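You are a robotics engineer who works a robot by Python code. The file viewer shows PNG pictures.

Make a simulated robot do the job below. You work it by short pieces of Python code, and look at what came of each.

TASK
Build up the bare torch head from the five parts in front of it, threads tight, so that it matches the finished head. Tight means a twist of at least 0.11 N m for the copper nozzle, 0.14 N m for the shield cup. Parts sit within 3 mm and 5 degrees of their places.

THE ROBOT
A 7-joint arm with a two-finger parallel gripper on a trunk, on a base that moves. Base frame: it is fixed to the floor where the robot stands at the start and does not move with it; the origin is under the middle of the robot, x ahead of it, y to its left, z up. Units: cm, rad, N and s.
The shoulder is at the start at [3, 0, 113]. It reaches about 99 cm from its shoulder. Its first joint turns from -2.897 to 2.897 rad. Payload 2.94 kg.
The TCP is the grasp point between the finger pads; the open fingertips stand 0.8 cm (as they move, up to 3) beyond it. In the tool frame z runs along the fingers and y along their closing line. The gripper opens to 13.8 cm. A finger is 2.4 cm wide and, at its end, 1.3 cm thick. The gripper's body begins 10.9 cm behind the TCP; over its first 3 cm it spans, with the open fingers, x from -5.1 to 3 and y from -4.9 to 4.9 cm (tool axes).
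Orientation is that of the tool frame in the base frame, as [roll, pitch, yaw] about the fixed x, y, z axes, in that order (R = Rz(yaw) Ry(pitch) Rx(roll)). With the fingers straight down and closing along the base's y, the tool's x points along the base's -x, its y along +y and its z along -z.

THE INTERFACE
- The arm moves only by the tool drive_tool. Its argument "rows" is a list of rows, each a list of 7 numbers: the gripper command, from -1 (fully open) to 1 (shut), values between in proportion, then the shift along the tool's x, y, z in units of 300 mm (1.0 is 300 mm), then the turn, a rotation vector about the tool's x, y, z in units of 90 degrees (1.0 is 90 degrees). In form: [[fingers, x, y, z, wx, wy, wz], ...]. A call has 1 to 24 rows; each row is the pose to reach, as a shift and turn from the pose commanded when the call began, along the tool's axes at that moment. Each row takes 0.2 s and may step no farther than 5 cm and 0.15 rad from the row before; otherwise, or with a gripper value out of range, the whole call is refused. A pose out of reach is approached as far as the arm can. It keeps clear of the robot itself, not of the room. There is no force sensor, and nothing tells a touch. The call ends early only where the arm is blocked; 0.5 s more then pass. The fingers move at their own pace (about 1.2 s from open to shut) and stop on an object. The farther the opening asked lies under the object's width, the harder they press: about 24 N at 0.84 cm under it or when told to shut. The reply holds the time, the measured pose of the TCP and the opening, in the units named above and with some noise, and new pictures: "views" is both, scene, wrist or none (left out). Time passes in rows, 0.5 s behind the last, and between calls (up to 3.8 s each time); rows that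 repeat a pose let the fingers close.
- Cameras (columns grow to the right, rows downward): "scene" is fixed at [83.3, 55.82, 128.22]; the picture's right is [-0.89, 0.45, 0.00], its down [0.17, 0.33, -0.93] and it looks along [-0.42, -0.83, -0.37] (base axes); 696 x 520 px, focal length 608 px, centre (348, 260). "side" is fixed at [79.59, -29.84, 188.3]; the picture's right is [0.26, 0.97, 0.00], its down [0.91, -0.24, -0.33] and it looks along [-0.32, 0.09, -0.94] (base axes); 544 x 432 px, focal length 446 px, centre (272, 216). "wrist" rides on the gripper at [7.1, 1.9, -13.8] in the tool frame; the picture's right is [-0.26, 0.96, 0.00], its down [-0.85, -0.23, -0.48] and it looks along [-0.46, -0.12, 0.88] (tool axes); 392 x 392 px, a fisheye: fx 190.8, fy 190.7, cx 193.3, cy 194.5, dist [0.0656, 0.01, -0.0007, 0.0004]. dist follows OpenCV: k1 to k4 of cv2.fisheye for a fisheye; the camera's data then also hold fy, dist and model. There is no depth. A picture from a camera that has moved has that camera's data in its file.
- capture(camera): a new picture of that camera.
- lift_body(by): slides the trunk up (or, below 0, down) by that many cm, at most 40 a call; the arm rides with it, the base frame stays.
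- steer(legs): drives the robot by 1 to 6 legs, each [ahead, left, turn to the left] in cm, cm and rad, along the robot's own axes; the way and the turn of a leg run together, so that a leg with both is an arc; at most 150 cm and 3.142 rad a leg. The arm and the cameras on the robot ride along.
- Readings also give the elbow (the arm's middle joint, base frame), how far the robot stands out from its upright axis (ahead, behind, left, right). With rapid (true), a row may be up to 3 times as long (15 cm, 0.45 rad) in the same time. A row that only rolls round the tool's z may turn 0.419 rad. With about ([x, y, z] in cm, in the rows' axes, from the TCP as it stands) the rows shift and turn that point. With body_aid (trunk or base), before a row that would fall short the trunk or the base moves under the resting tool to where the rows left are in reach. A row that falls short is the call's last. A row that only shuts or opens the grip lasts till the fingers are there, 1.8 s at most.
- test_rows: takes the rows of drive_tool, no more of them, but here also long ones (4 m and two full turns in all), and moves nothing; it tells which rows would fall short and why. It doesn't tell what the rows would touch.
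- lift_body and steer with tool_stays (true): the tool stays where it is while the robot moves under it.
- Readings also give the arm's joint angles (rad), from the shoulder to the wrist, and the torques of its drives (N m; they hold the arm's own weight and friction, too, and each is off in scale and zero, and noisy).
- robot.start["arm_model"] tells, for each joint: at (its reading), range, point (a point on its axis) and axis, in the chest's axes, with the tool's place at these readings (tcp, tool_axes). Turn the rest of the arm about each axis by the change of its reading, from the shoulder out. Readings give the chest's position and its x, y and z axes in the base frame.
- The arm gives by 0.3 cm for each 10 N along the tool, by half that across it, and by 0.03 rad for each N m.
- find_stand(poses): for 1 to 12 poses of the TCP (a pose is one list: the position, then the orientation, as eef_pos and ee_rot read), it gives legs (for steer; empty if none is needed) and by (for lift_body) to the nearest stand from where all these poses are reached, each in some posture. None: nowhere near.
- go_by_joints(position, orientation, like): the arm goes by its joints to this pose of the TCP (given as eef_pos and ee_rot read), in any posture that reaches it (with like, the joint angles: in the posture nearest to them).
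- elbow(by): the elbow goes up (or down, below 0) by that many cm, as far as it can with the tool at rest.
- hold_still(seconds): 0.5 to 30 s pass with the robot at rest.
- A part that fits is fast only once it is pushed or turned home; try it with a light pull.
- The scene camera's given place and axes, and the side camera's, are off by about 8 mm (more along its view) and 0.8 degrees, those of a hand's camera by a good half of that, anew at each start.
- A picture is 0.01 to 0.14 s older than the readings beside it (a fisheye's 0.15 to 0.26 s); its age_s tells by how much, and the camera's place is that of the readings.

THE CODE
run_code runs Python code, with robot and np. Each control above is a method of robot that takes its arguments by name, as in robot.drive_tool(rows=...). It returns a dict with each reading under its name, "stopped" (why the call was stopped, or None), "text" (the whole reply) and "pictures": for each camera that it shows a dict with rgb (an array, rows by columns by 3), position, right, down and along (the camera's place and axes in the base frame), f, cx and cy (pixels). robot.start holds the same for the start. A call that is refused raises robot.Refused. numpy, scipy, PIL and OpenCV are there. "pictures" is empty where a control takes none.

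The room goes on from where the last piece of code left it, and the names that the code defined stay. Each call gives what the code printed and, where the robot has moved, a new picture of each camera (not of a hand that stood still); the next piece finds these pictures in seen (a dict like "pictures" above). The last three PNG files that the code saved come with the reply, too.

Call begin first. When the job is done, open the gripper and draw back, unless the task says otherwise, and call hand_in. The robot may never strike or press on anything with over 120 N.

Request:
begin()

```text
The code runs in /workdir/runs/start0.
clock: 0.0
eef_pos: [17.45, -38.3, 121.57]
ee_rot: [-3.141, 0.001, -3.14]
gripper_width: 13.82
joint angles: [-0.717, -0.471, -1.477, 1.6, -0.469, 1.587, -0.756]
joint torques: [0.03, 6.82, 4.64, -7.43, 0.01, 0.03, -0.16]
elbow: [-6.67, -12.96, 145.22]
trunk travel left (down, up): [-35.0, 10.4]
robot x, y, heading: [0.0, 0.27, -0.0]
stands out: [28.3, 28.3, 28.3, 47.5]
chest position: [-0.01, 0.17, 113.01]
chest axes: [[1.0, 0.0, 0.0], [0.0, 1.0, 0.0], [0.0, 0.0, 1.0]]
at 0 s; pictures: scene, wrist, side
```

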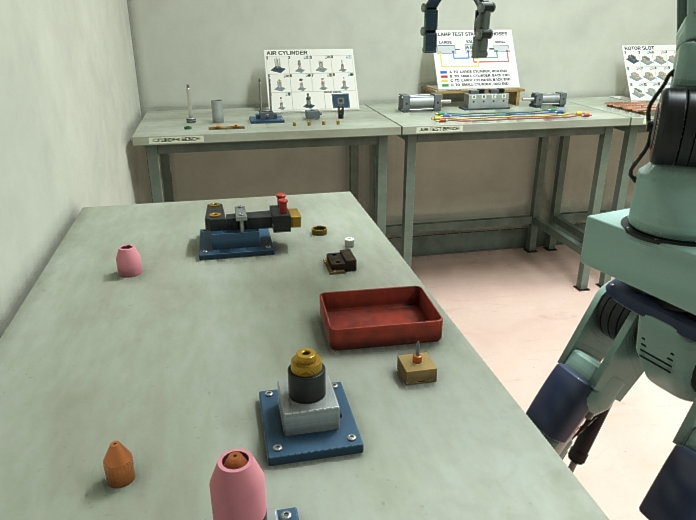

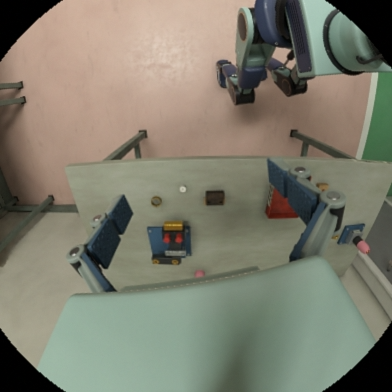

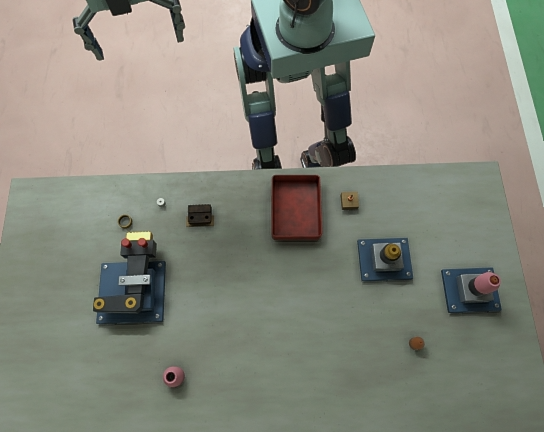

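```python
import pprint
from PIL import Image
s=robot.start
for k,v in s.items():
    if k=='pictures':
        for n,p in v.items():
            print(n,{a:b for a,b in p.items() if a!='rgb'})
    else: print(k,v)
P=s['pictures']
Image.fromarray(P['scene']['rgb']).resize((1392*1,1040),Image.LANCZOS).save('a.png')
Image.fromarray(P['side']['rgb'][150:]).resize((544*3,282*3),Image.LANCZOS).save('b.png')
```

```text
stopped None
text clock: 0.0
eef_pos: [17.45, -38.3, 121.57]
ee_rot: [-3.141, 0.001, -3.14]
gripper_width: 13.82
joint angles: [-0.717, -0.471, -1.477, 1.6, -0.469, 1.587, -0.756]
joint torques: [0.03, 6.82, 4.64, -7.43, 0.01, 0.03, -0.16]
elbow: [-6.67, -12.96, 145.22]
trunk travel left (down, up): [-35.0, 10.4]
robot x, y, heading: [0.0, 0.27, -0.0]
stands out: [28.3, 28.3, 28.3, 47.5]
chest position: [-0.01, 0.17, 113.01]
chest axes: [[1.0, 0.0, 0.0], [0.0, 1.0, 0.0], [0.0, 0.0, 1.0]]
clock 0.0
eef_pos [17.45, -38.3, 121.57]
ee_rot [-3.141, 0.001, -3.14]
gripper_width 13.82
joint angles [-0.717, -0.471, -1.477, 1.6, -0.469, 1.587, -0.756]
joint torques [0.03, 6.82, 4.64, -7.43, 0.01, 0.03, -0.16]
elbow [-6.67, -12.96, 145.22]
trunk travel left (down, up) [-35.0, 10.4]
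robot x, y, heading [0.0, 0.27, -0.0]
stands out [28.3, 28.3, 28.3, 47.5]
chest position [-0.01, 0.17, 113.01]
chest axes [[1.0, 0.0, 0.0], [0.0, 1.0, 0.0], [0.0, 0.0, 1.0]]
scene {'position': array([ 83.3 ,  55.82, 128.22]), 'right': array([-0.8928,  0.4505,  0.    ]), 'down': array([ 0.1668,  0.3305, -0.929 ]), 'along': array([-0.4185, -0.8293, -0.3702]), 'f': 607.6, 'cx': 348.0, 'cy': 260.0, 'age_s': 0.039}
wrist {'position': array([ 10.59, -36.45, 135.38]), 'right': array([2.626e-01, 9.649e-01, 4.000e-04]), 'down': array([ 0.8482, -0.2311,  0.4766]), 'along': array([ 0.46  , -0.1248, -0.8791]), 'f': 190.8, 'cx': 193.3, 'cy': 194.5, 'fy': 190.7, 'dist': array([ 0.0656,  0.01  , -0.0007,  0.0004]), 'model': 'fisheye', 'age_s': 0.204}
side {'position': array([ 79.59, -29.84, 188.3 ]), 'right': array([0.2552, 0.9669, 0.    ]), 'down': array([ 0.9112, -0.2406, -0.3343]), 'along': array([-0.3233,  0.0853, -0.9425]), 'f': 445.6, 'cx': 272.0, 'cy': 216.0, 'age_s': 0.03}
arm_model {'at': [-0.71646, -0.47194, -1.47637, 1.60082, -0.46984, 1.58668, -0.75643], 'range': [[-2.86234, 2.86234], [-1.46608, 2.05949], [-2.56563, 2.56563], [0.03491, 2.56563], [-2.86234, 2.86234], [-2.00713, 2.00713], [-3.00197, 3.00197]], 'point': [[3.0, 0.0, -14.0], [3.0, 0.0, 0.0], [-0.7, -3.23, 9.62], [-6.89, -13.13, 32.21], [0.16, -21.91, 35.44], [17.46, -38.24, 35.82], [17.46, -38.24, 28.82]], 'axis': [[0.0, 0.0, -1.0], [-0.6567, 0.7541, 0.0], [-0.3428, -0.2986, 0.8907], [0.6068, 0.6534, 0.4526], [0.7271, -0.6863, 0.0161], [0.6864, 0.7272, -0.0001], [0.0, -0.0002, -1.0]], 'slides': [False, False, False, False, False, False, False], 'tcp': [17.46, -38.25, 8.62], 'tool_axes': [[-1.0, 0.0001, 0.0], [0.0001, 1.0, -0.0002], [0.0, -0.0002, -1.0]]}
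at 0 s; pictures: a.png, b.png
```

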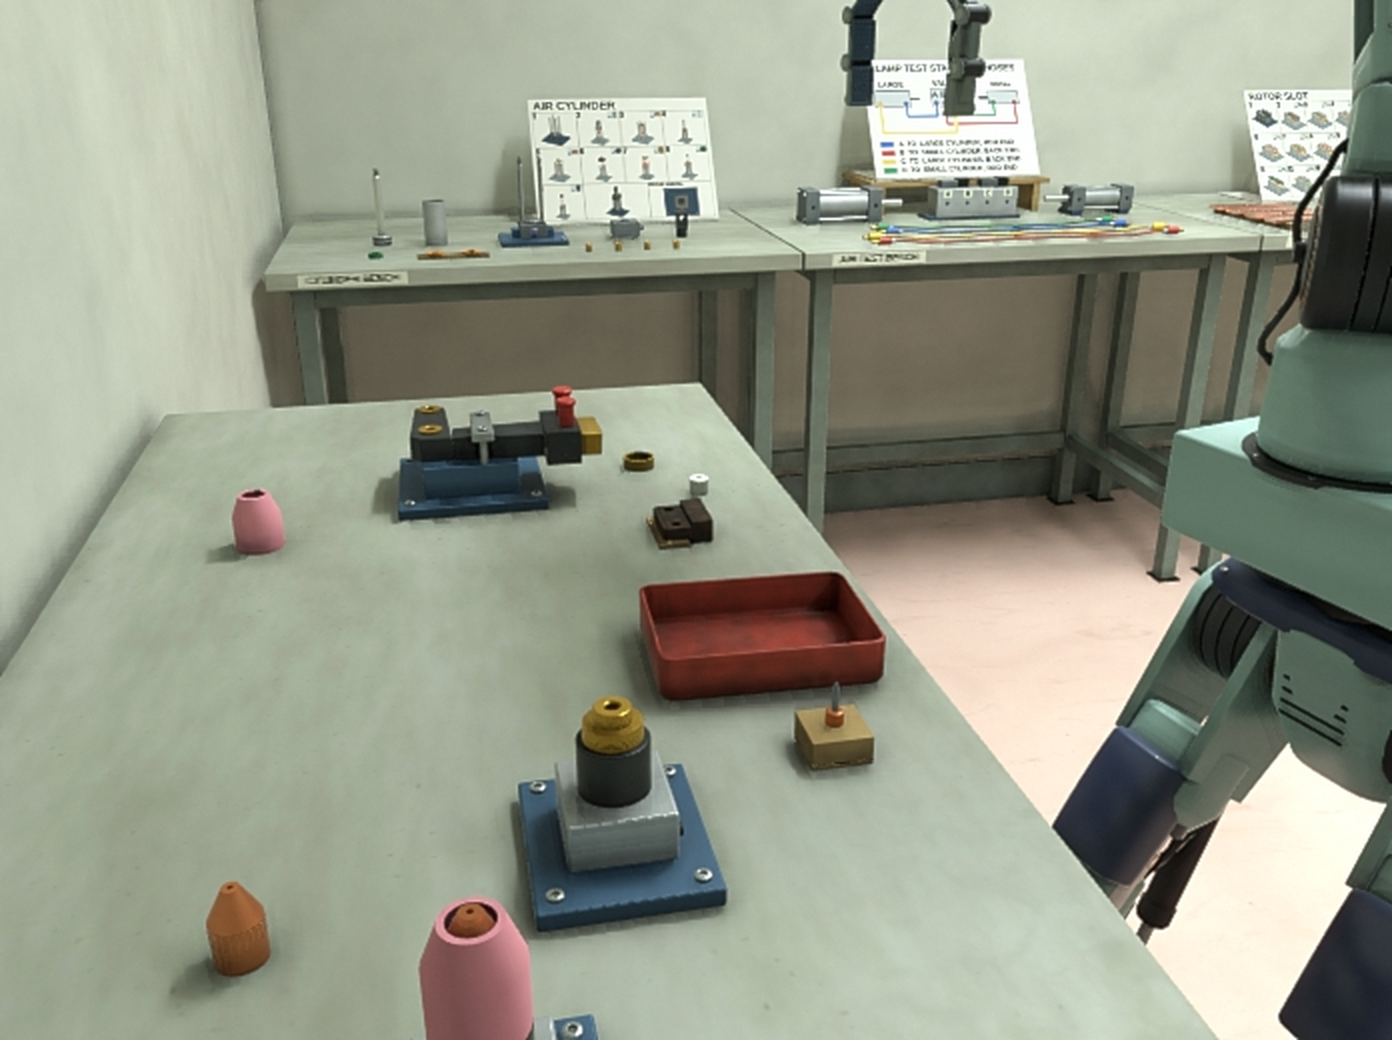

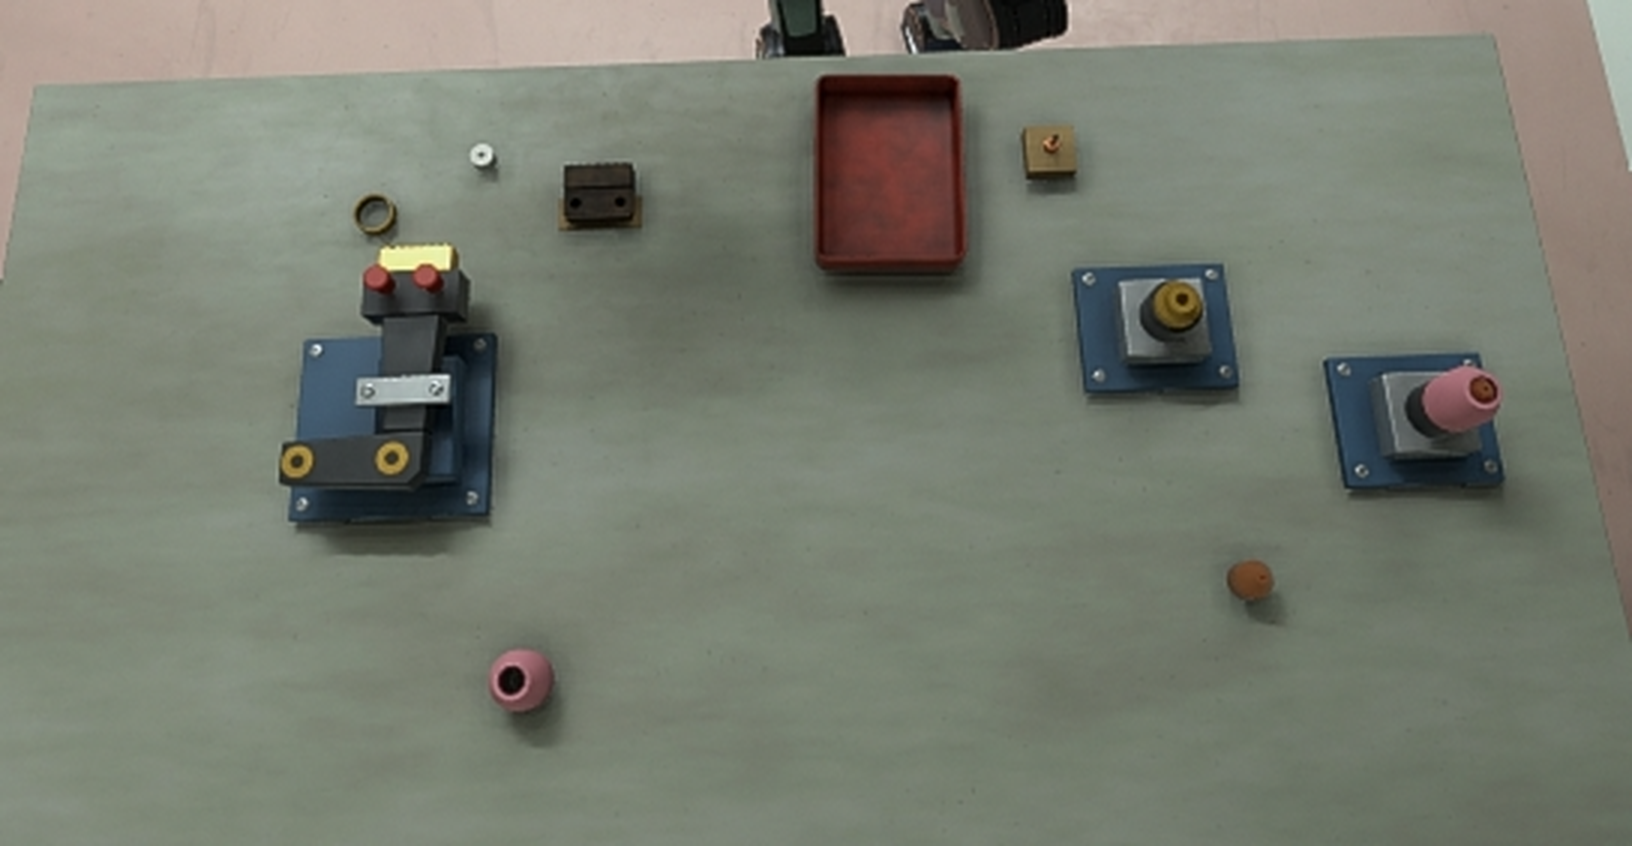

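```python
import cv2
from scipy.spatial.transform import Rotation as Rot
def ray(p,u,v):
    if p.get('model')=='fisheye':
        K=np.array([[p['f'],0,p['cx']],[0,p['fy'],p['cy']],[0,0,1]])
        x,y=cv2.fisheye.undistortPoints(np.array([[[u,v]]],float),K,np.array(p['dist'],float))[0,0]
    else:
        x,y=(u-p['cx'])/p['f'],(v-p['cy'])/p['f']
    d=x*np.array(p['right'])+y*np.array(p['down'])+np.array(p['along'])
    return np.array(p['position'],float),d/np.linalg.norm(d)
def proj(p,X):
    X=np.atleast_2d(np.array(X,float))-p['position']
    c=np.stack([X@p['right'],X@p['down'],X@p['along']],1)
    if p.get('model')=='fisheye':
        r=np.hypot(c[:,0],c[:,1]); th=np.arctan2(r,c[:,2]); k=p['dist']
        td=th*(1+k[0]*th**2+k[1]*th**4+k[2]*th**6+k[3]*th**8)
        return np.stack([p['cx']+p['f']*td*c[:,0]/r,p['cy']+p['fy']*td*c[:,1]/r],1)
    return np.stack([p['cx']+p['f']*c[:,0]/c[:,2],p['cy']+p['f']*c[:,1]/c[:,2]],1)
def tri(rs):
    A=np.zeros((3,3));b=np.zeros(3)
    for o,d in rs:
        M=np.eye(3)-np.outer(d,d);A+=M;b+=M@o
    X=np.linalg.solve(A,b)
    return X,[np.linalg.norm(np.cross(X-o,d)) for o,d in rs]
def onz(p,u,v,z):
    o,d=ray(p,u,v);return o+d*(z-o[2])/d[2]
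pts={'head top':((613,705),(1182,298)),'fin tip':((470,912),(1487,389)),'noz tip':((231,886),(1264,578)),'cup top':((254,493),(511,680)),'white':((699,479),(482,154)),'brass':((639,457),(375,213)),'elec tip':((836,683),(1055,136)),
'screw1':((555,895),(1226,372)),'screw2':((703,875),(1212,273)),'screw3':((538,787),(1099,376)),'tc1':((700,383),(35,87))}
for k,(a,b) in pts.items():
    print(k,tri([ray(P['scene'],a[0]/2-.25,a[1]/2-.25),ray(P['side'],b[0]/3-.33,b[1]/3+150-.33)]))
```

```text
head top (array([61.4644807 ,  2.34098346, 94.46085199]), [np.float64(0.0687065409328411), np.float64(0.0687065409328511)])
fin tip (array([73.91292115, 19.08786891, 97.74863637]), [np.float64(0.35132733560951235), np.float64(0.35132733560953205)])
noz tip (array([81.63419212,  2.47549075, 89.81753491]), [np.float64(0.10934854513276336), np.float64(0.10934854513272756)])
cup top (array([ 73.84767651, -50.09858449,  91.26378587]), [np.float64(0.8282004142050876), np.float64(0.8282004142051087)])
white (array([ 32.95419802, -45.74466265,  87.02404586]), [np.float64(1.1390832992496087), np.float64(1.1390832992496278)])
brass (array([ 35.53600714, -54.95652346,  86.89442025]), [np.float64(1.328459517615227), np.float64(1.3284595176152254)])
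elec tip (array([45.06564722, -1.08251833, 89.78406928]), [np.float64(0.42358829582482443), np.float64(0.4235882958248392)])
screw1 (array([66.51536828,  6.28019725, 86.52178504]), [np.float64(0.06836852387282752), np.float64(0.06836852387281812)])
screw2 (array([58.72649034,  8.08523574, 86.32511902]), [np.float64(0.0887250584956471), np.float64(0.08872505849561896)])
screw3 (array([64.15886207, -3.29139117, 86.61598978]), [np.float64(0.09736444587060061), np.float64(0.09736444587062151)])
tc1 (array([ 15.81754194, -81.11837635,  85.75675265]), [np.float64(2.0454742904923995), np.float64(2.045474290492407)])
at 0 s; pictures: none, as the robot has not moved
```

```python
def Rof(e): return Rot.from_euler('xyz',e).as_matrix()
def Rdown(yaw=0,tilt=0):
    # yaw about base z; tilt about tool y
    return Rot.from_euler('z',yaw).as_matrix()@np.diag([-1.,1,-1])@Rot.from_euler('y',tilt).as_matrix()
S={'p':np.array(s['eef_pos'],float),'R':Rdown(0),'g':-1.0,'last':s}
def rep(r):
    print('t',r['clock'],'pos',r['eef_pos'],'rot',r['ee_rot'],'w',r['gripper_width'],'stop',r['stopped'],'\n   q',r['joint angles'],'tau',r['joint torques'])
def sync(r):
    S['p']=np.array(r['eef_pos'],float);S['R']=Rof(r['ee_rot'])
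def mkrow(g,p,R):
    d=S['R'].T@(np.array(p)-S['p'])/30.
    w=Rot.from_matrix(S['R'].T@R).as_rotvec()/(np.pi/2)
    return [float(g)]+list(map(float,d))+list(map(float,w))
def send(poses,views=None,quiet=True):
    rows=[mkrow(*x) for x in poses]
    kw={'views':views} if views else {}
    r=robot.drive_tool(rows=rows,**kw)
    S['last']=r
    if r['stopped']:
        print('STOPPED',r['text']); sync(r); S['g']=poses[-1][0]
    else:
        S['g'],S['p'],S['R']=poses[-1][0],np.array(poses[-1][1],float),poses[-1][2]
    if not quiet: rep(r)
    return r
def move(p=None,R=None,g=None,step=3.5,astep=0.13,hold=0,views=None,quiet=False):
    p=S['p'].copy() if p is None else np.array(p,float); R=S['R'] if R is None else R; g=S['g'] if g is None else g
    p0,R0=S['p'].copy(),S['R'].copy()
    w=Rot.from_matrix(R0.T@R).as_rotvec()
    n=max(1,int(np.ceil(max(np.linalg.norm(p-p0)/step,np.linalg.norm(w)/astep))))
    poses=[(g,p0+(p-p0)*i/n,R0@Rot.from_rotvec(w*i/n).as_matrix()) for i in range(1,n+1)]+[(g,p,R)]*hold
    ch=min(24,max(1,int(2.9/max(np.linalg.norm(w)/n,1e-6))))
    for i in range(0,len(poses),ch):
        r=send(poses[i:i+ch],views if i+ch>=len(poses) else None)
        if r['stopped']: break
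    if not quiet: rep(r)
    return r
def cap(c):
    r=robot.capture(camera=c); p=r['pictures'][c]; p['eef']=r.get('eef_pos');p['rot']=r.get('ee_rot');p['w']=r.get('gripper_width'); return p
def crop(p,u,v,h=40,k=8,name=None):
    im=p['rgb'] if isinstance(p,dict) else p
    u0,v0=int(round(u))-h,int(round(v))-h
    I=Image.fromarray(np.clip(im,0,255).astype(np.uint8)).crop((u0,v0,u0+2*h,v0+2*h)).resize((2*h*k,2*h*k),Image.BICUBIC)
    if name: I.save(name)
    return I
def big(p,name,k=3):
    im=p['rgb'];Image.fromarray(np.clip(im,0,255).astype(np.uint8)).resize((im.shape[1]*k,im.shape[0]*k),Image.BICUBIC).save(name)
r=move([36,-46,101],Rdown(0),hold=2)
w1=cap('wrist');print({a:b for a,b in w1.items() if a!='rgb'});big(w1,'a.png')
```

```text
t 2.6 pos [35.71, -45.91, 101.13] rot [-3.141, 0.001, -3.14] w 13.82 stop None 
   q [-1.553, -0.899, -2.019, 1.407, -0.812, 1.335, -0.435] tau [0.71, 17.52, 7.01, -5.69, 0.05, -0.06, -0.15]
{'position': array([ 28.9 , -44.05, 114.99]), 'right': array([ 0.2632,  0.9647, -0.0015]), 'down': array([ 0.8492, -0.2309,  0.4749]), 'along': array([ 0.4578, -0.1262, -0.88  ]), 'f': 190.8, 'cx': 193.3, 'cy': 194.5, 'fy': 190.7, 'dist': array([ 0.0656,  0.01  , -0.0007,  0.0004]), 'model': 'fisheye', 'age_s': 0.209, 'eef': None, 'rot': None, 'w': None}
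at 3 s; pictures: scene, wrist, side, a.png
```

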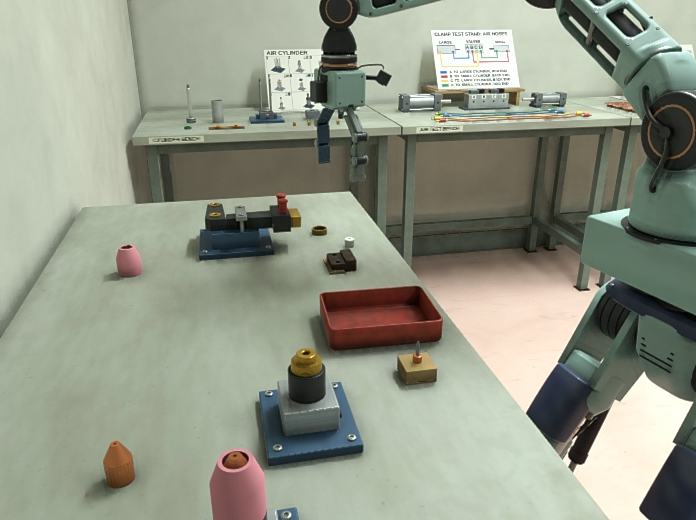

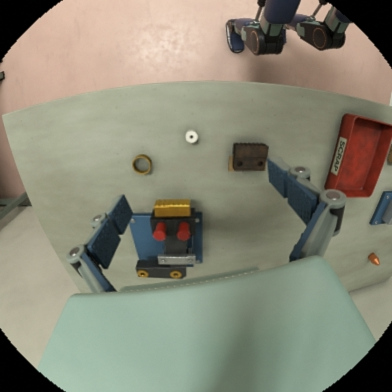

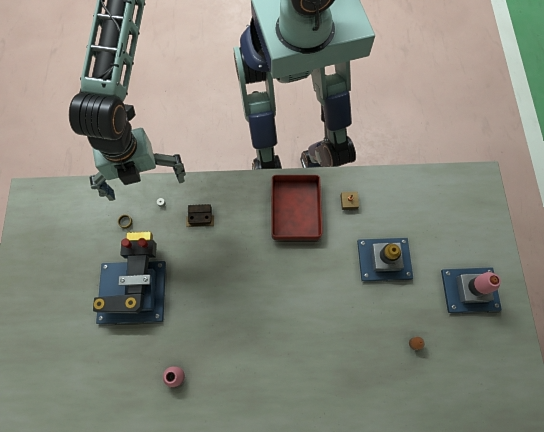

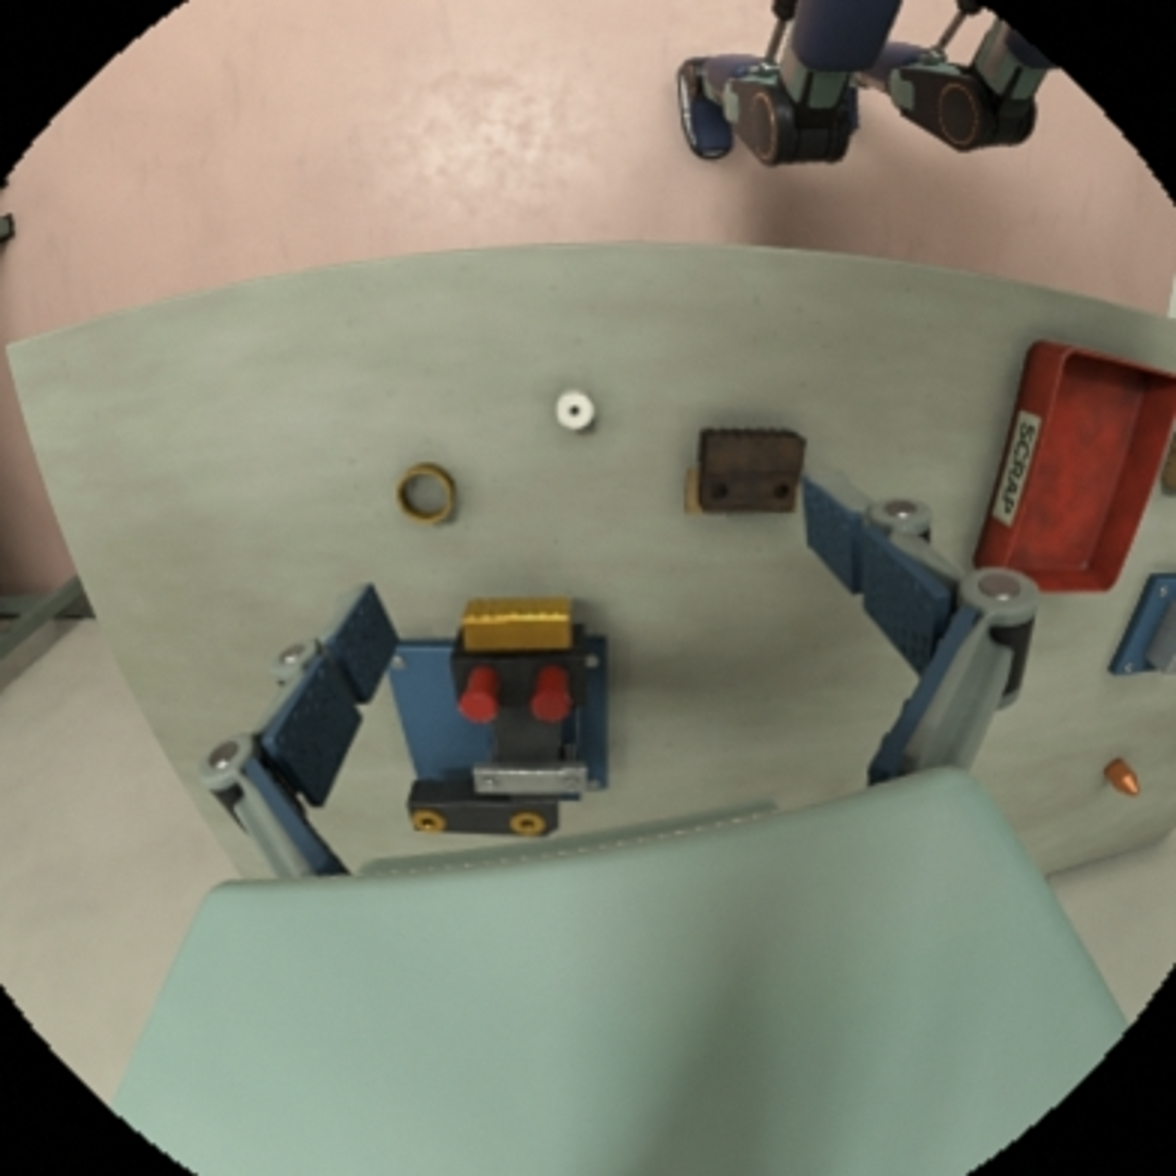

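```python
print(robot.hold_still(seconds=0.5)['text'])
W={}
def look(name,p,R,h=2):
    r=move(p,R,hold=h); c=cap('wrist'); c['eef']=np.array(r['eef_pos']);c['rot']=r['ee_rot'];c['w']=r['gripper_width'];W[name]=c; return c
c=look('rings1',[36,-49,94],Rdown(0)); big(c,'a.png')
```

```text
clock: 3.2
eef_pos: [35.7, -45.92, 101.14]
ee_rot: [-3.141, 0.001, -3.14]
gripper_width: 13.82
joint angles: [-1.552, -0.899, -2.019, 1.408, -0.812, 1.335, -0.435]
joint torques: [-0.02, 17.3, 6.87, -6.0, 0.03, 0.02, -0.18]
elbow: [5.36, -29.37, 134.48]
trunk travel left (down, up): [-35.0, 10.4]
robot x, y, heading: [0.0, 0.27, -0.0]
stands out: [40.9, 28.3, 28.3, 55.3]
chest position: [-0.01, 0.17, 113.01]
chest axes: [[1.0, 0.0, 0.0], [0.0, 1.0, 0.0], [0.0, 0.0, 1.0]]
t 4.5 pos [35.8, -48.97, 94.16] rot [-3.141, 0.001, -3.14] w 13.82 stop None 
   q [-1.585, -1.026, -2.091, 1.365, -0.895, 1.255, -0.452] tau [0.07, 19.38, 7.19, -5.35, 0.06, 0.08, -0.16]
at 5 s; pictures: scene, wrist, side, a.png
```

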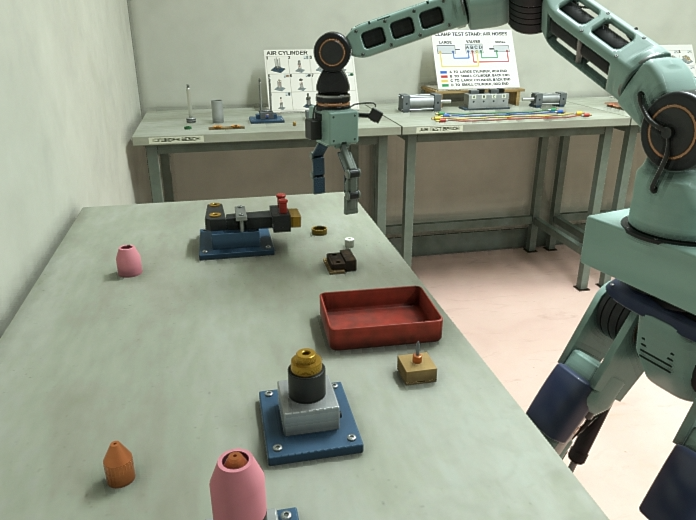

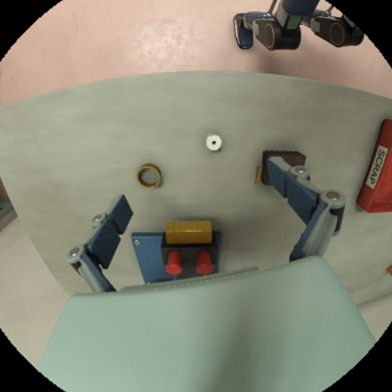

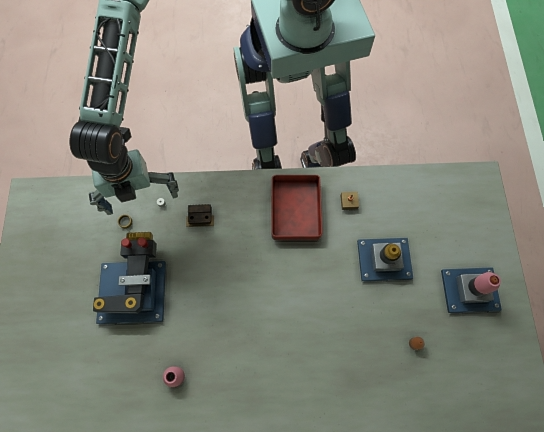

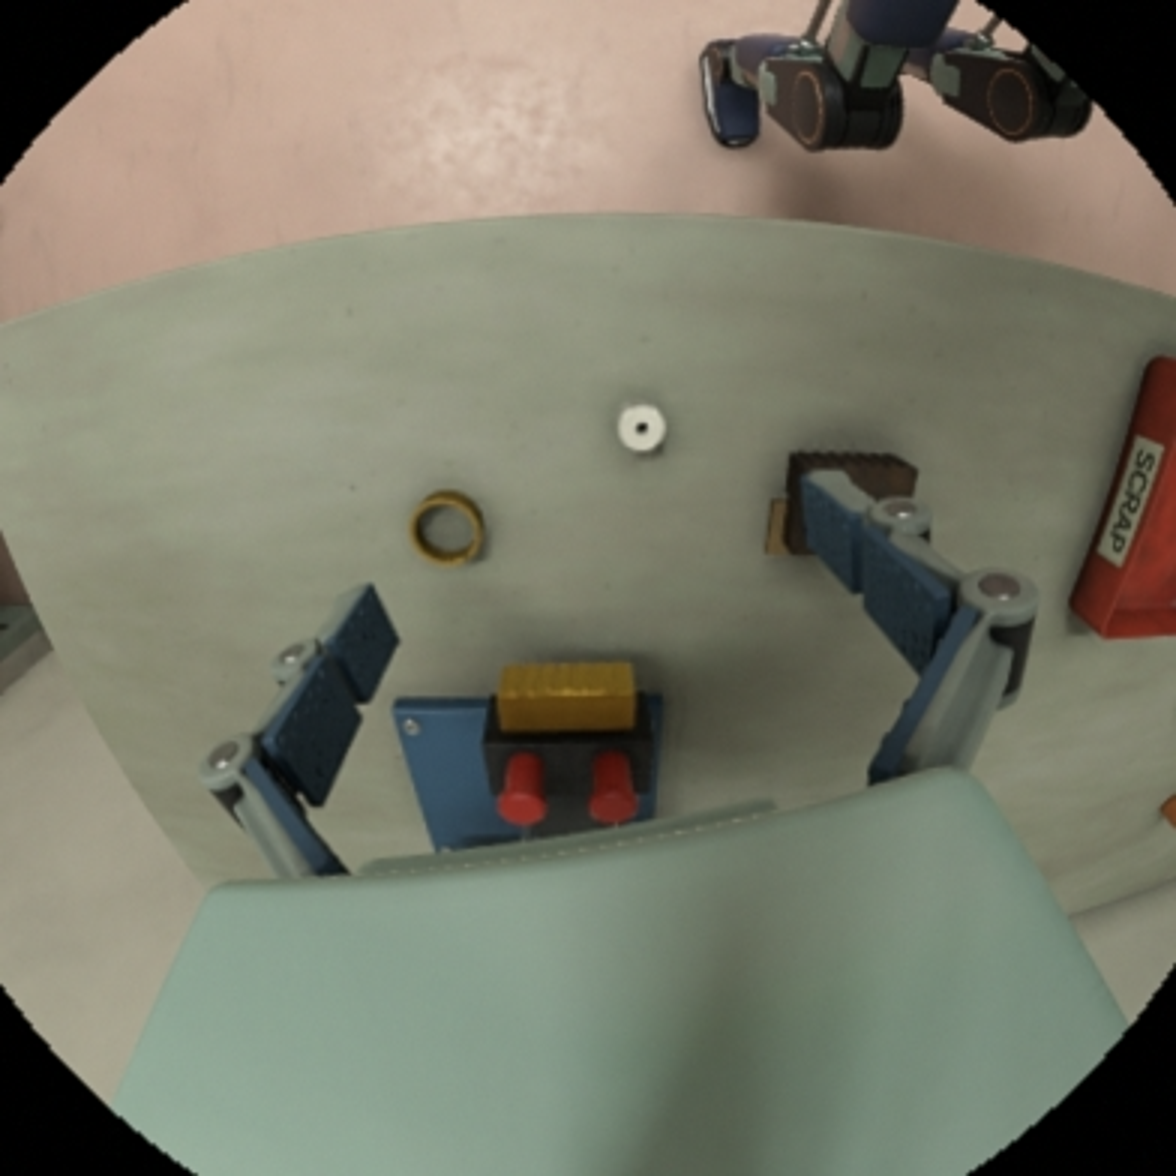

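```python
c=look('rings2',[31,-54,94],Rdown(0))
move([36,-45,106],quiet=True)
c=look('el1',[48,-3,102],Rdown(0)); big(c,'a.png')
c=look('hd1',[61.5,2.3,100],Rdown(0)); big(c,'b.png')
```

```text
t 5.6 pos [31.04, -53.95, 94.26] rot [3.14, 0.001, -3.14] w 13.82 stop None 
   q [-1.517, -1.068, -2.094, 1.255, -0.906, 1.3, -0.6] tau [-0.27, 20.04, 6.59, -5.24, -0.08, -0.07, -0.14]
t 10.2 pos [47.88, -2.88, 101.81] rot [-3.139, -0.001, 3.141] w 13.82 stop None 
   q [-2.168, -0.614, -1.932, 1.866, -0.641, 1.126, 0.478] tau [0.24, 11.72, 5.63, -6.3, 0.13, -0.07, -0.21]
t 11.7 pos [61.52, 2.52, 99.99] rot [-3.141, -0.001, -3.14] w 13.82 stop None 
   q [-2.615, -0.935, -2.084, 1.314, -0.805, 1.339, 0.52] tau [0.37, 18.49, 6.87, -5.93, -0.1, -0.06, -0.14]
at 12 s; pictures: scene, wrist, side, a.png, b.png
```

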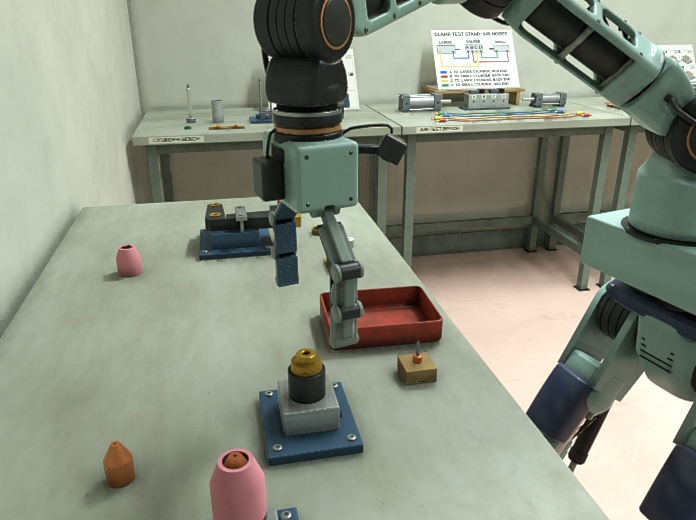

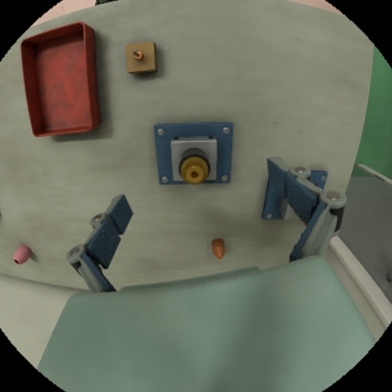

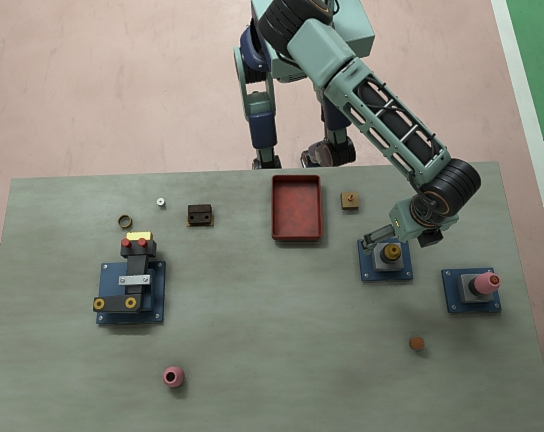

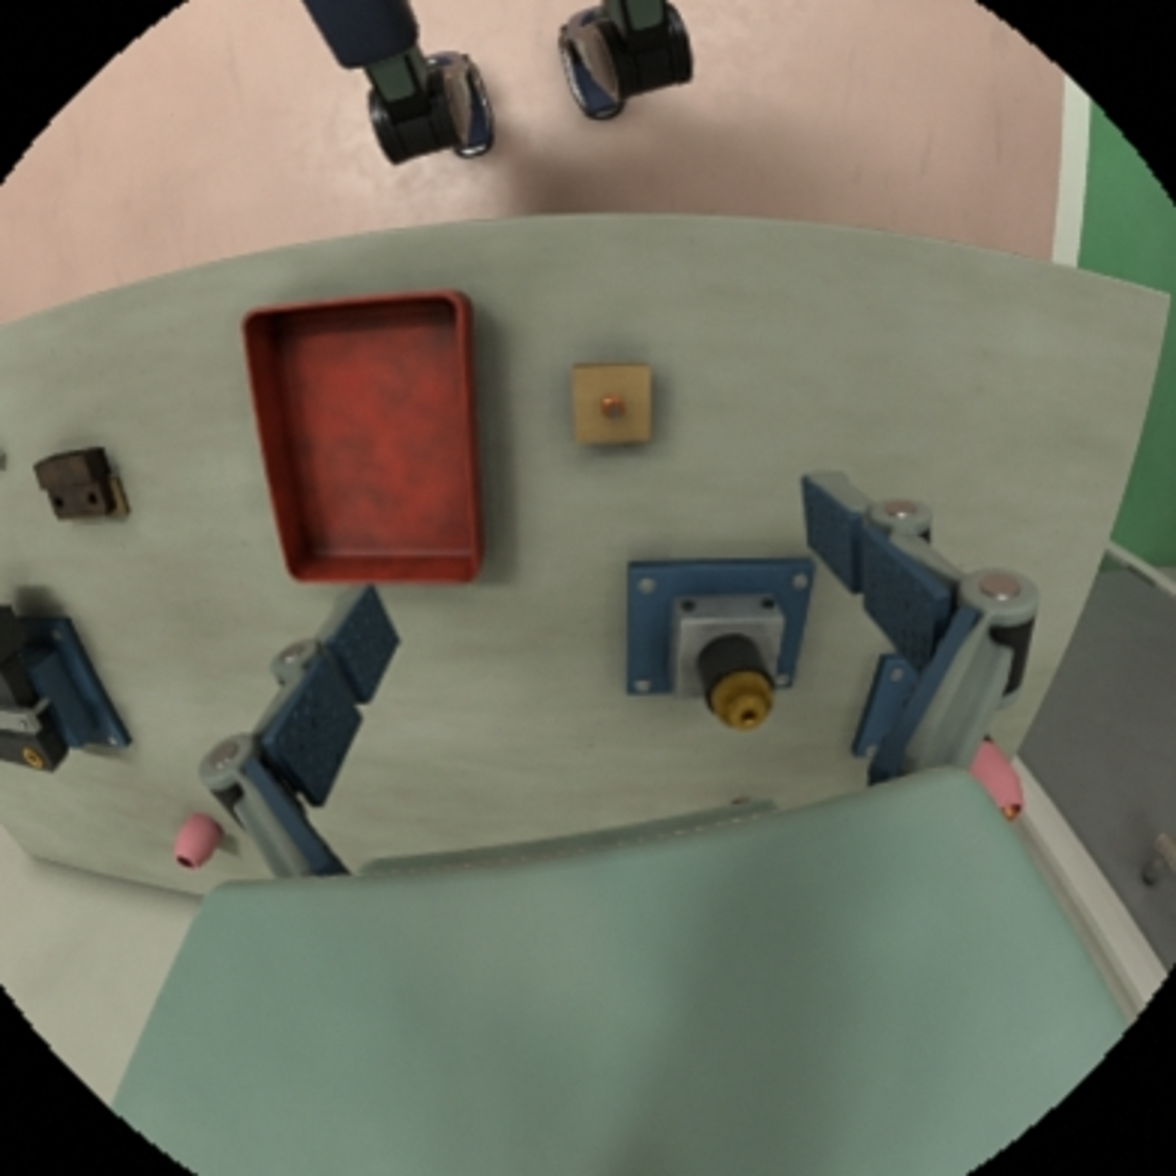

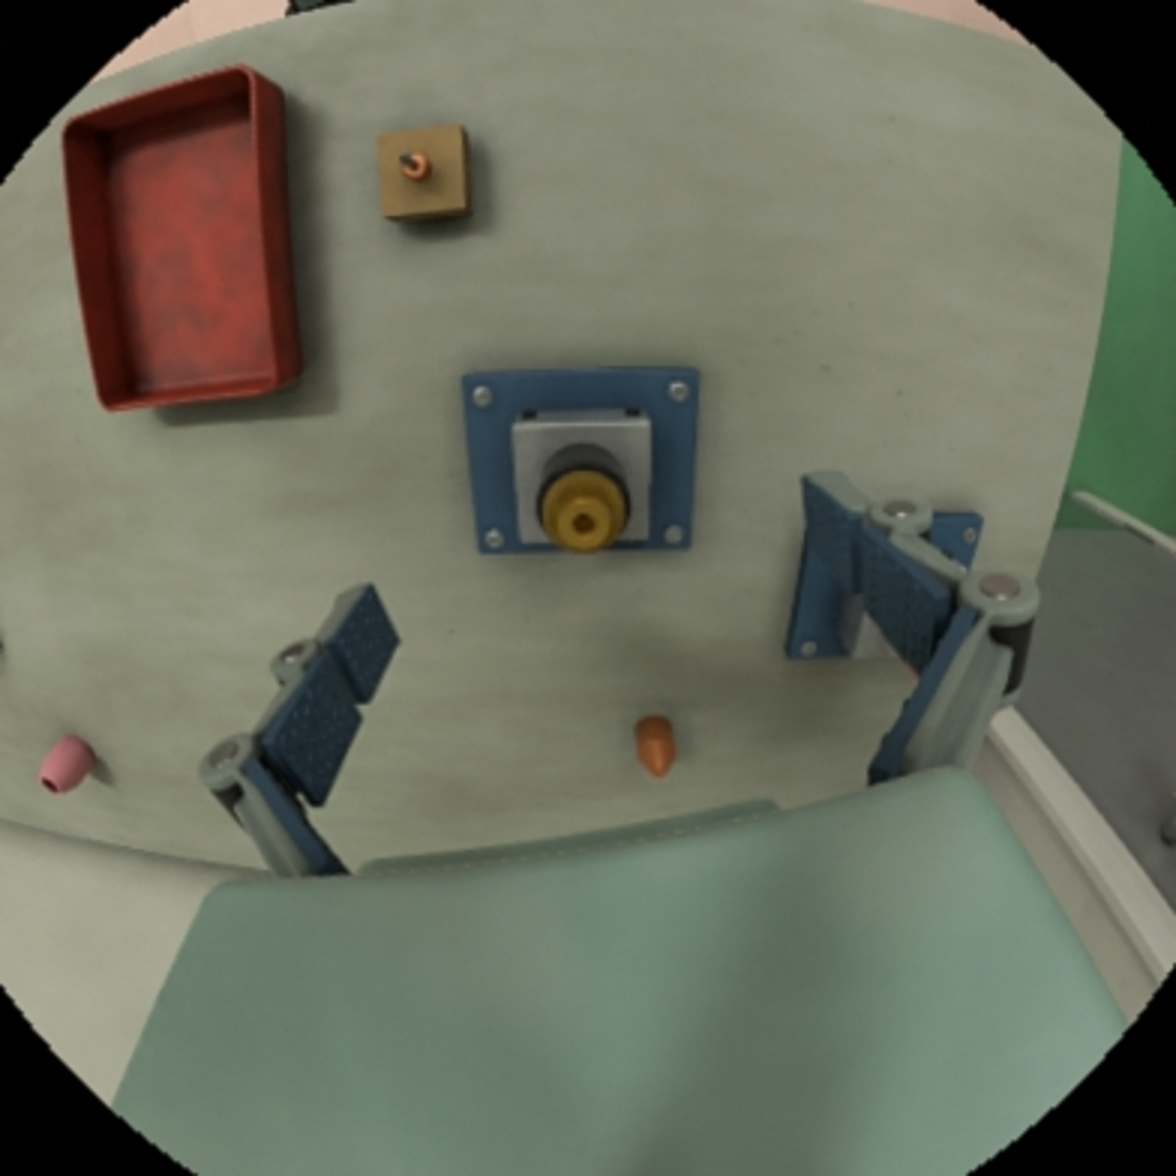

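```python
def avgcap(c,n=6):
    ps=[cap(c) for i in range(n)]
    p=dict(ps[-1]); p['rgb']=np.mean([q['rgb'].astype(float) for q in ps],0); return p
move([61.5,2.3,106],quiet=True)
c=look('fin0',[61,14,104],Rdown(0)); big(c,'a.png')
sc=avgcap('scene'); 
def mont(ims,name,cols=None):
    cols=cols or len(ims); w=max(i.size[0] for i in ims);h=max(i.size[1] for i in ims)
    M=Image.new('RGB',(w*cols,h*((len(ims)+cols-1)//cols)))
    for i,I in enumerate(ims): M.paste(I,((i%cols)*w,(i//cols)*h))
    M.save(name)
P0=P['scene']
mont([crop(P0,307,378,36,8),crop(P0,237,484,36,8),crop(P0,418,362,36,8),crop(P0,118,463,36,8),crop(P0,334,238,36,8),crop(P0,129,261,36,8)],'b.png',3)
```

```text
t 13.9 pos [61.09, 14.0, 104.02] rot [-3.139, 0.001, -3.14] w 13.82 stop None 
   q [-2.838, -0.929, -2.056, 1.197, -0.796, 1.443, 0.679] tau [0.2, 19.17, 6.49, -5.8, 0.13, -0.09, -0.21]
at 14 s; pictures: scene, wrist, side, a.png, b.png
```

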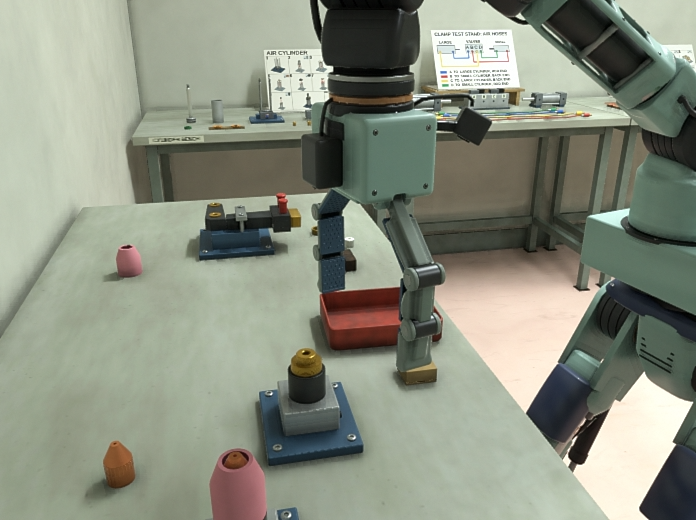

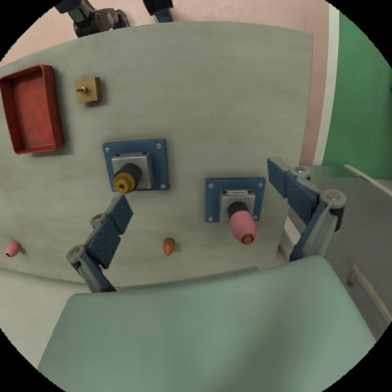

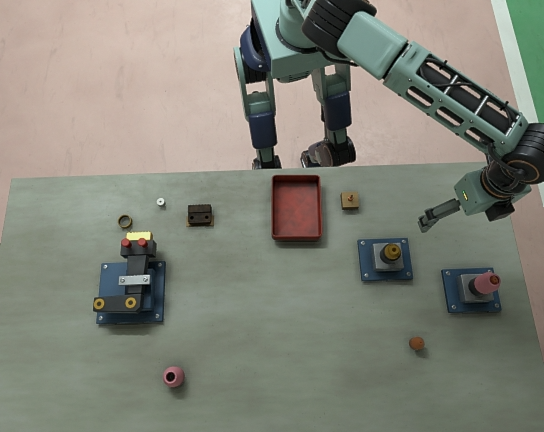

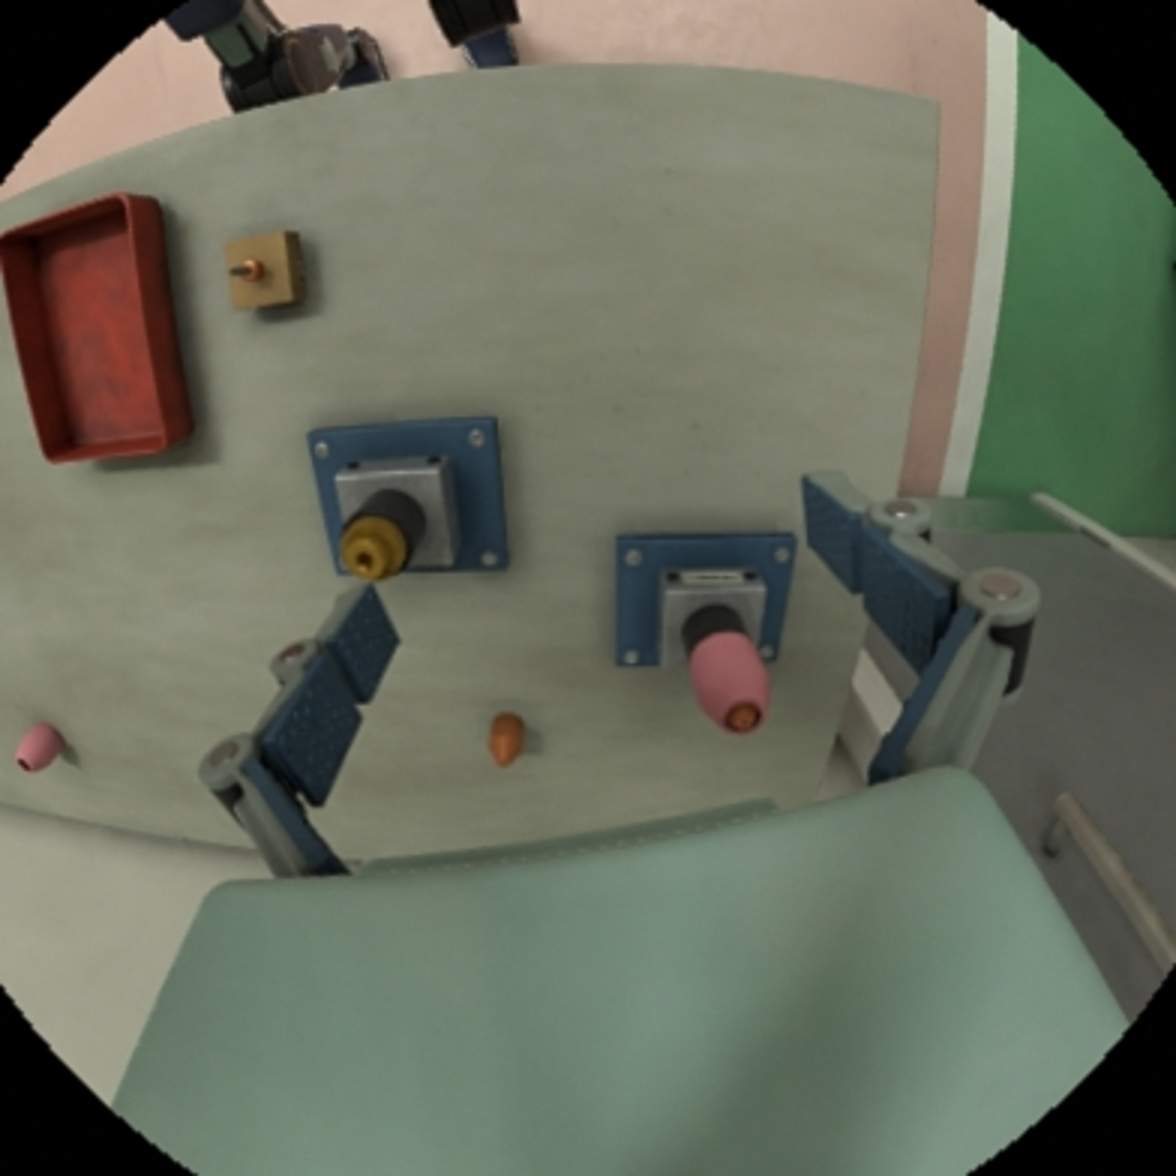

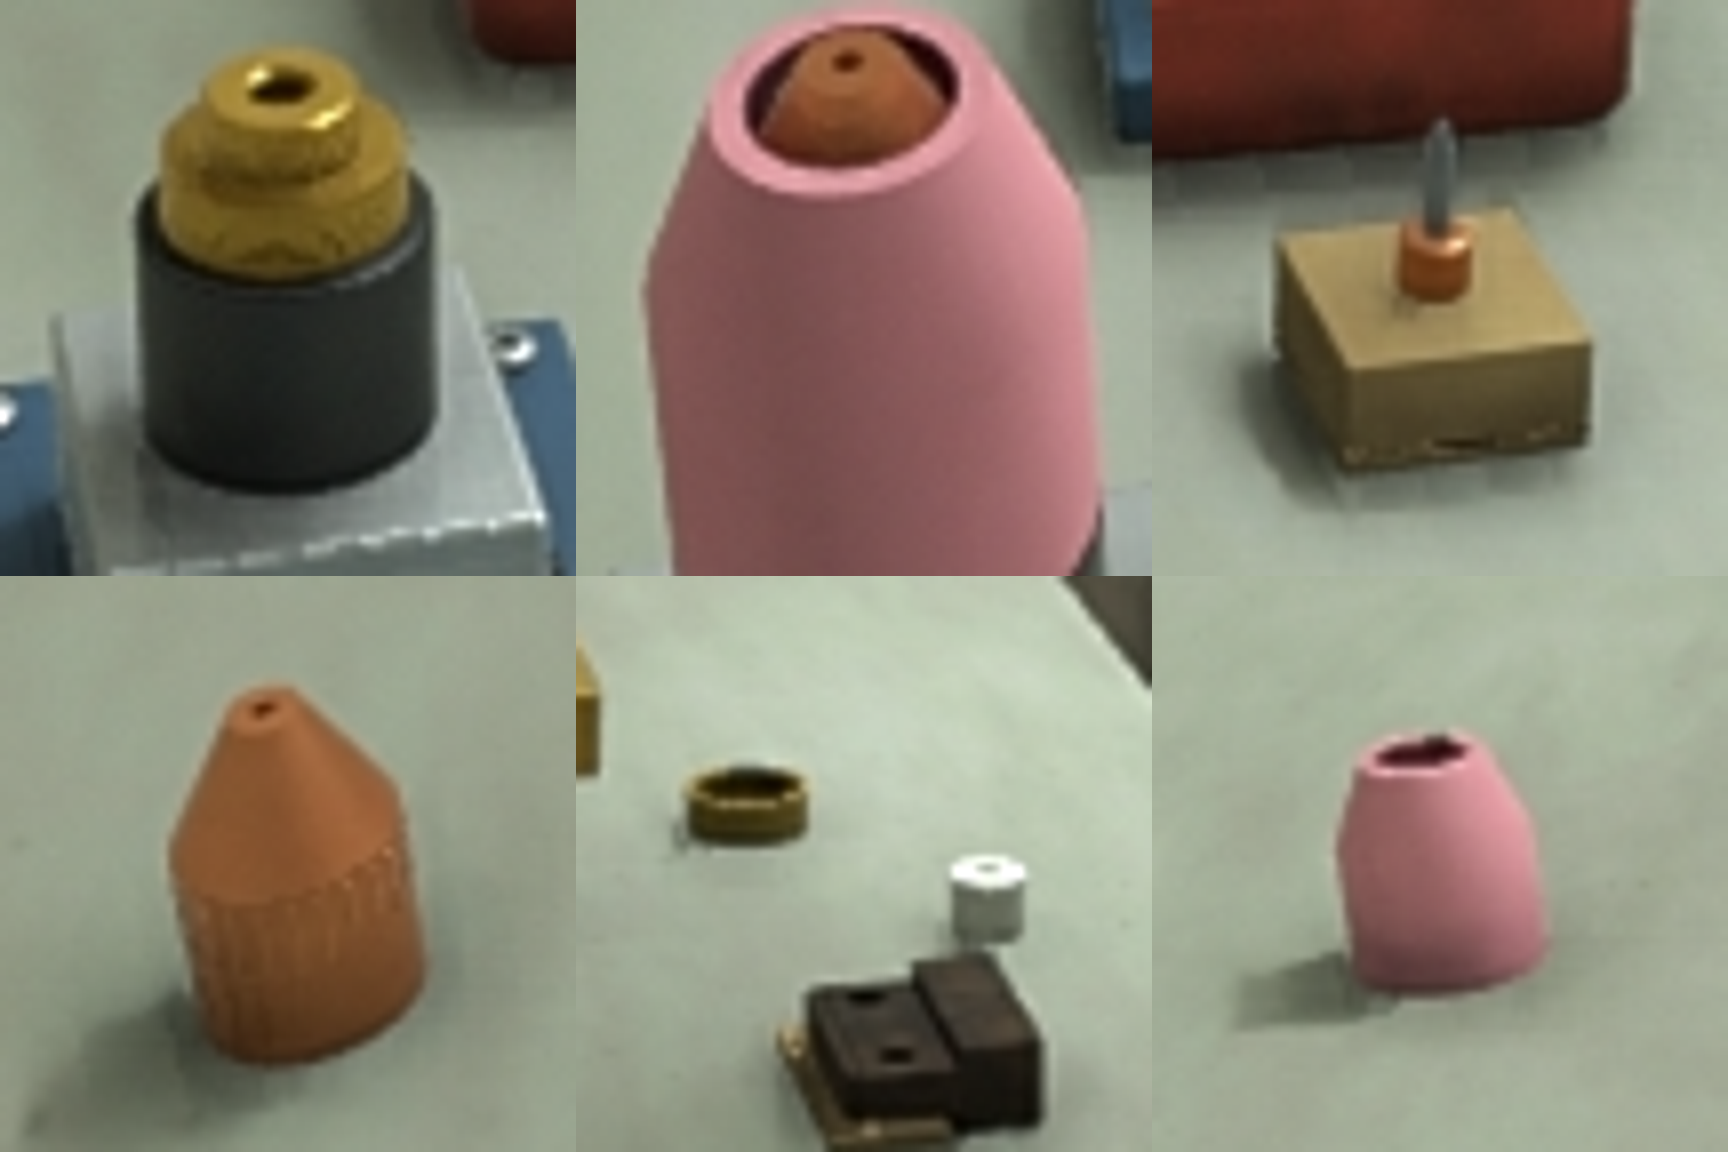

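```python
move([45,0,120],Rdown(0))
try:
    r=robot.go_by_joints(position=[45,0,118],orientation=[-np.pi,0,-np.pi],like=[0,0.1,0,1.4,0,1.6,0]); print(r['text']); sync(r); S['R']=Rdown(0)
except robot.Refused as e: print(e)
```

```text
t 15.9 pos [44.95, 0.05, 120.02] rot [3.139, 0.003, -3.14] w 13.82 stop None 
   q [-1.97, -0.44, -1.573, 1.614, -0.44, 1.525, 0.415] tau [0.01, 6.74, 4.24, -7.82, -0.02, 0.07, -0.15]
clock: 20.3
eef_pos: [45.02, 0.01, 118.07]
ee_rot: [-3.141, -0.004, -3.141]
gripper_width: 13.82
joint angles: [-0.068, 0.105, -0.073, 1.656, 0.007, 1.386, -0.005]
joint torques: [-0.26, -12.86, -0.18, -8.12, 0.08, 0.13, -0.16]
elbow: [10.01, 0.23, 148.4]
trunk travel left (down, up): [-35.0, 10.4]
robot x, y, heading: [0.0, 0.27, -0.0]
stands out: [50.2, 28.3, 28.3, 28.3]
chest position: [0.02, 0.17, 113.02]
chest axes: [[1.0, 0.0, -0.0003], [0.0, 1.0, 0.0], [0.0003, 0.0, 1.0]]
at 20 s; pictures: scene, wrist, side
```

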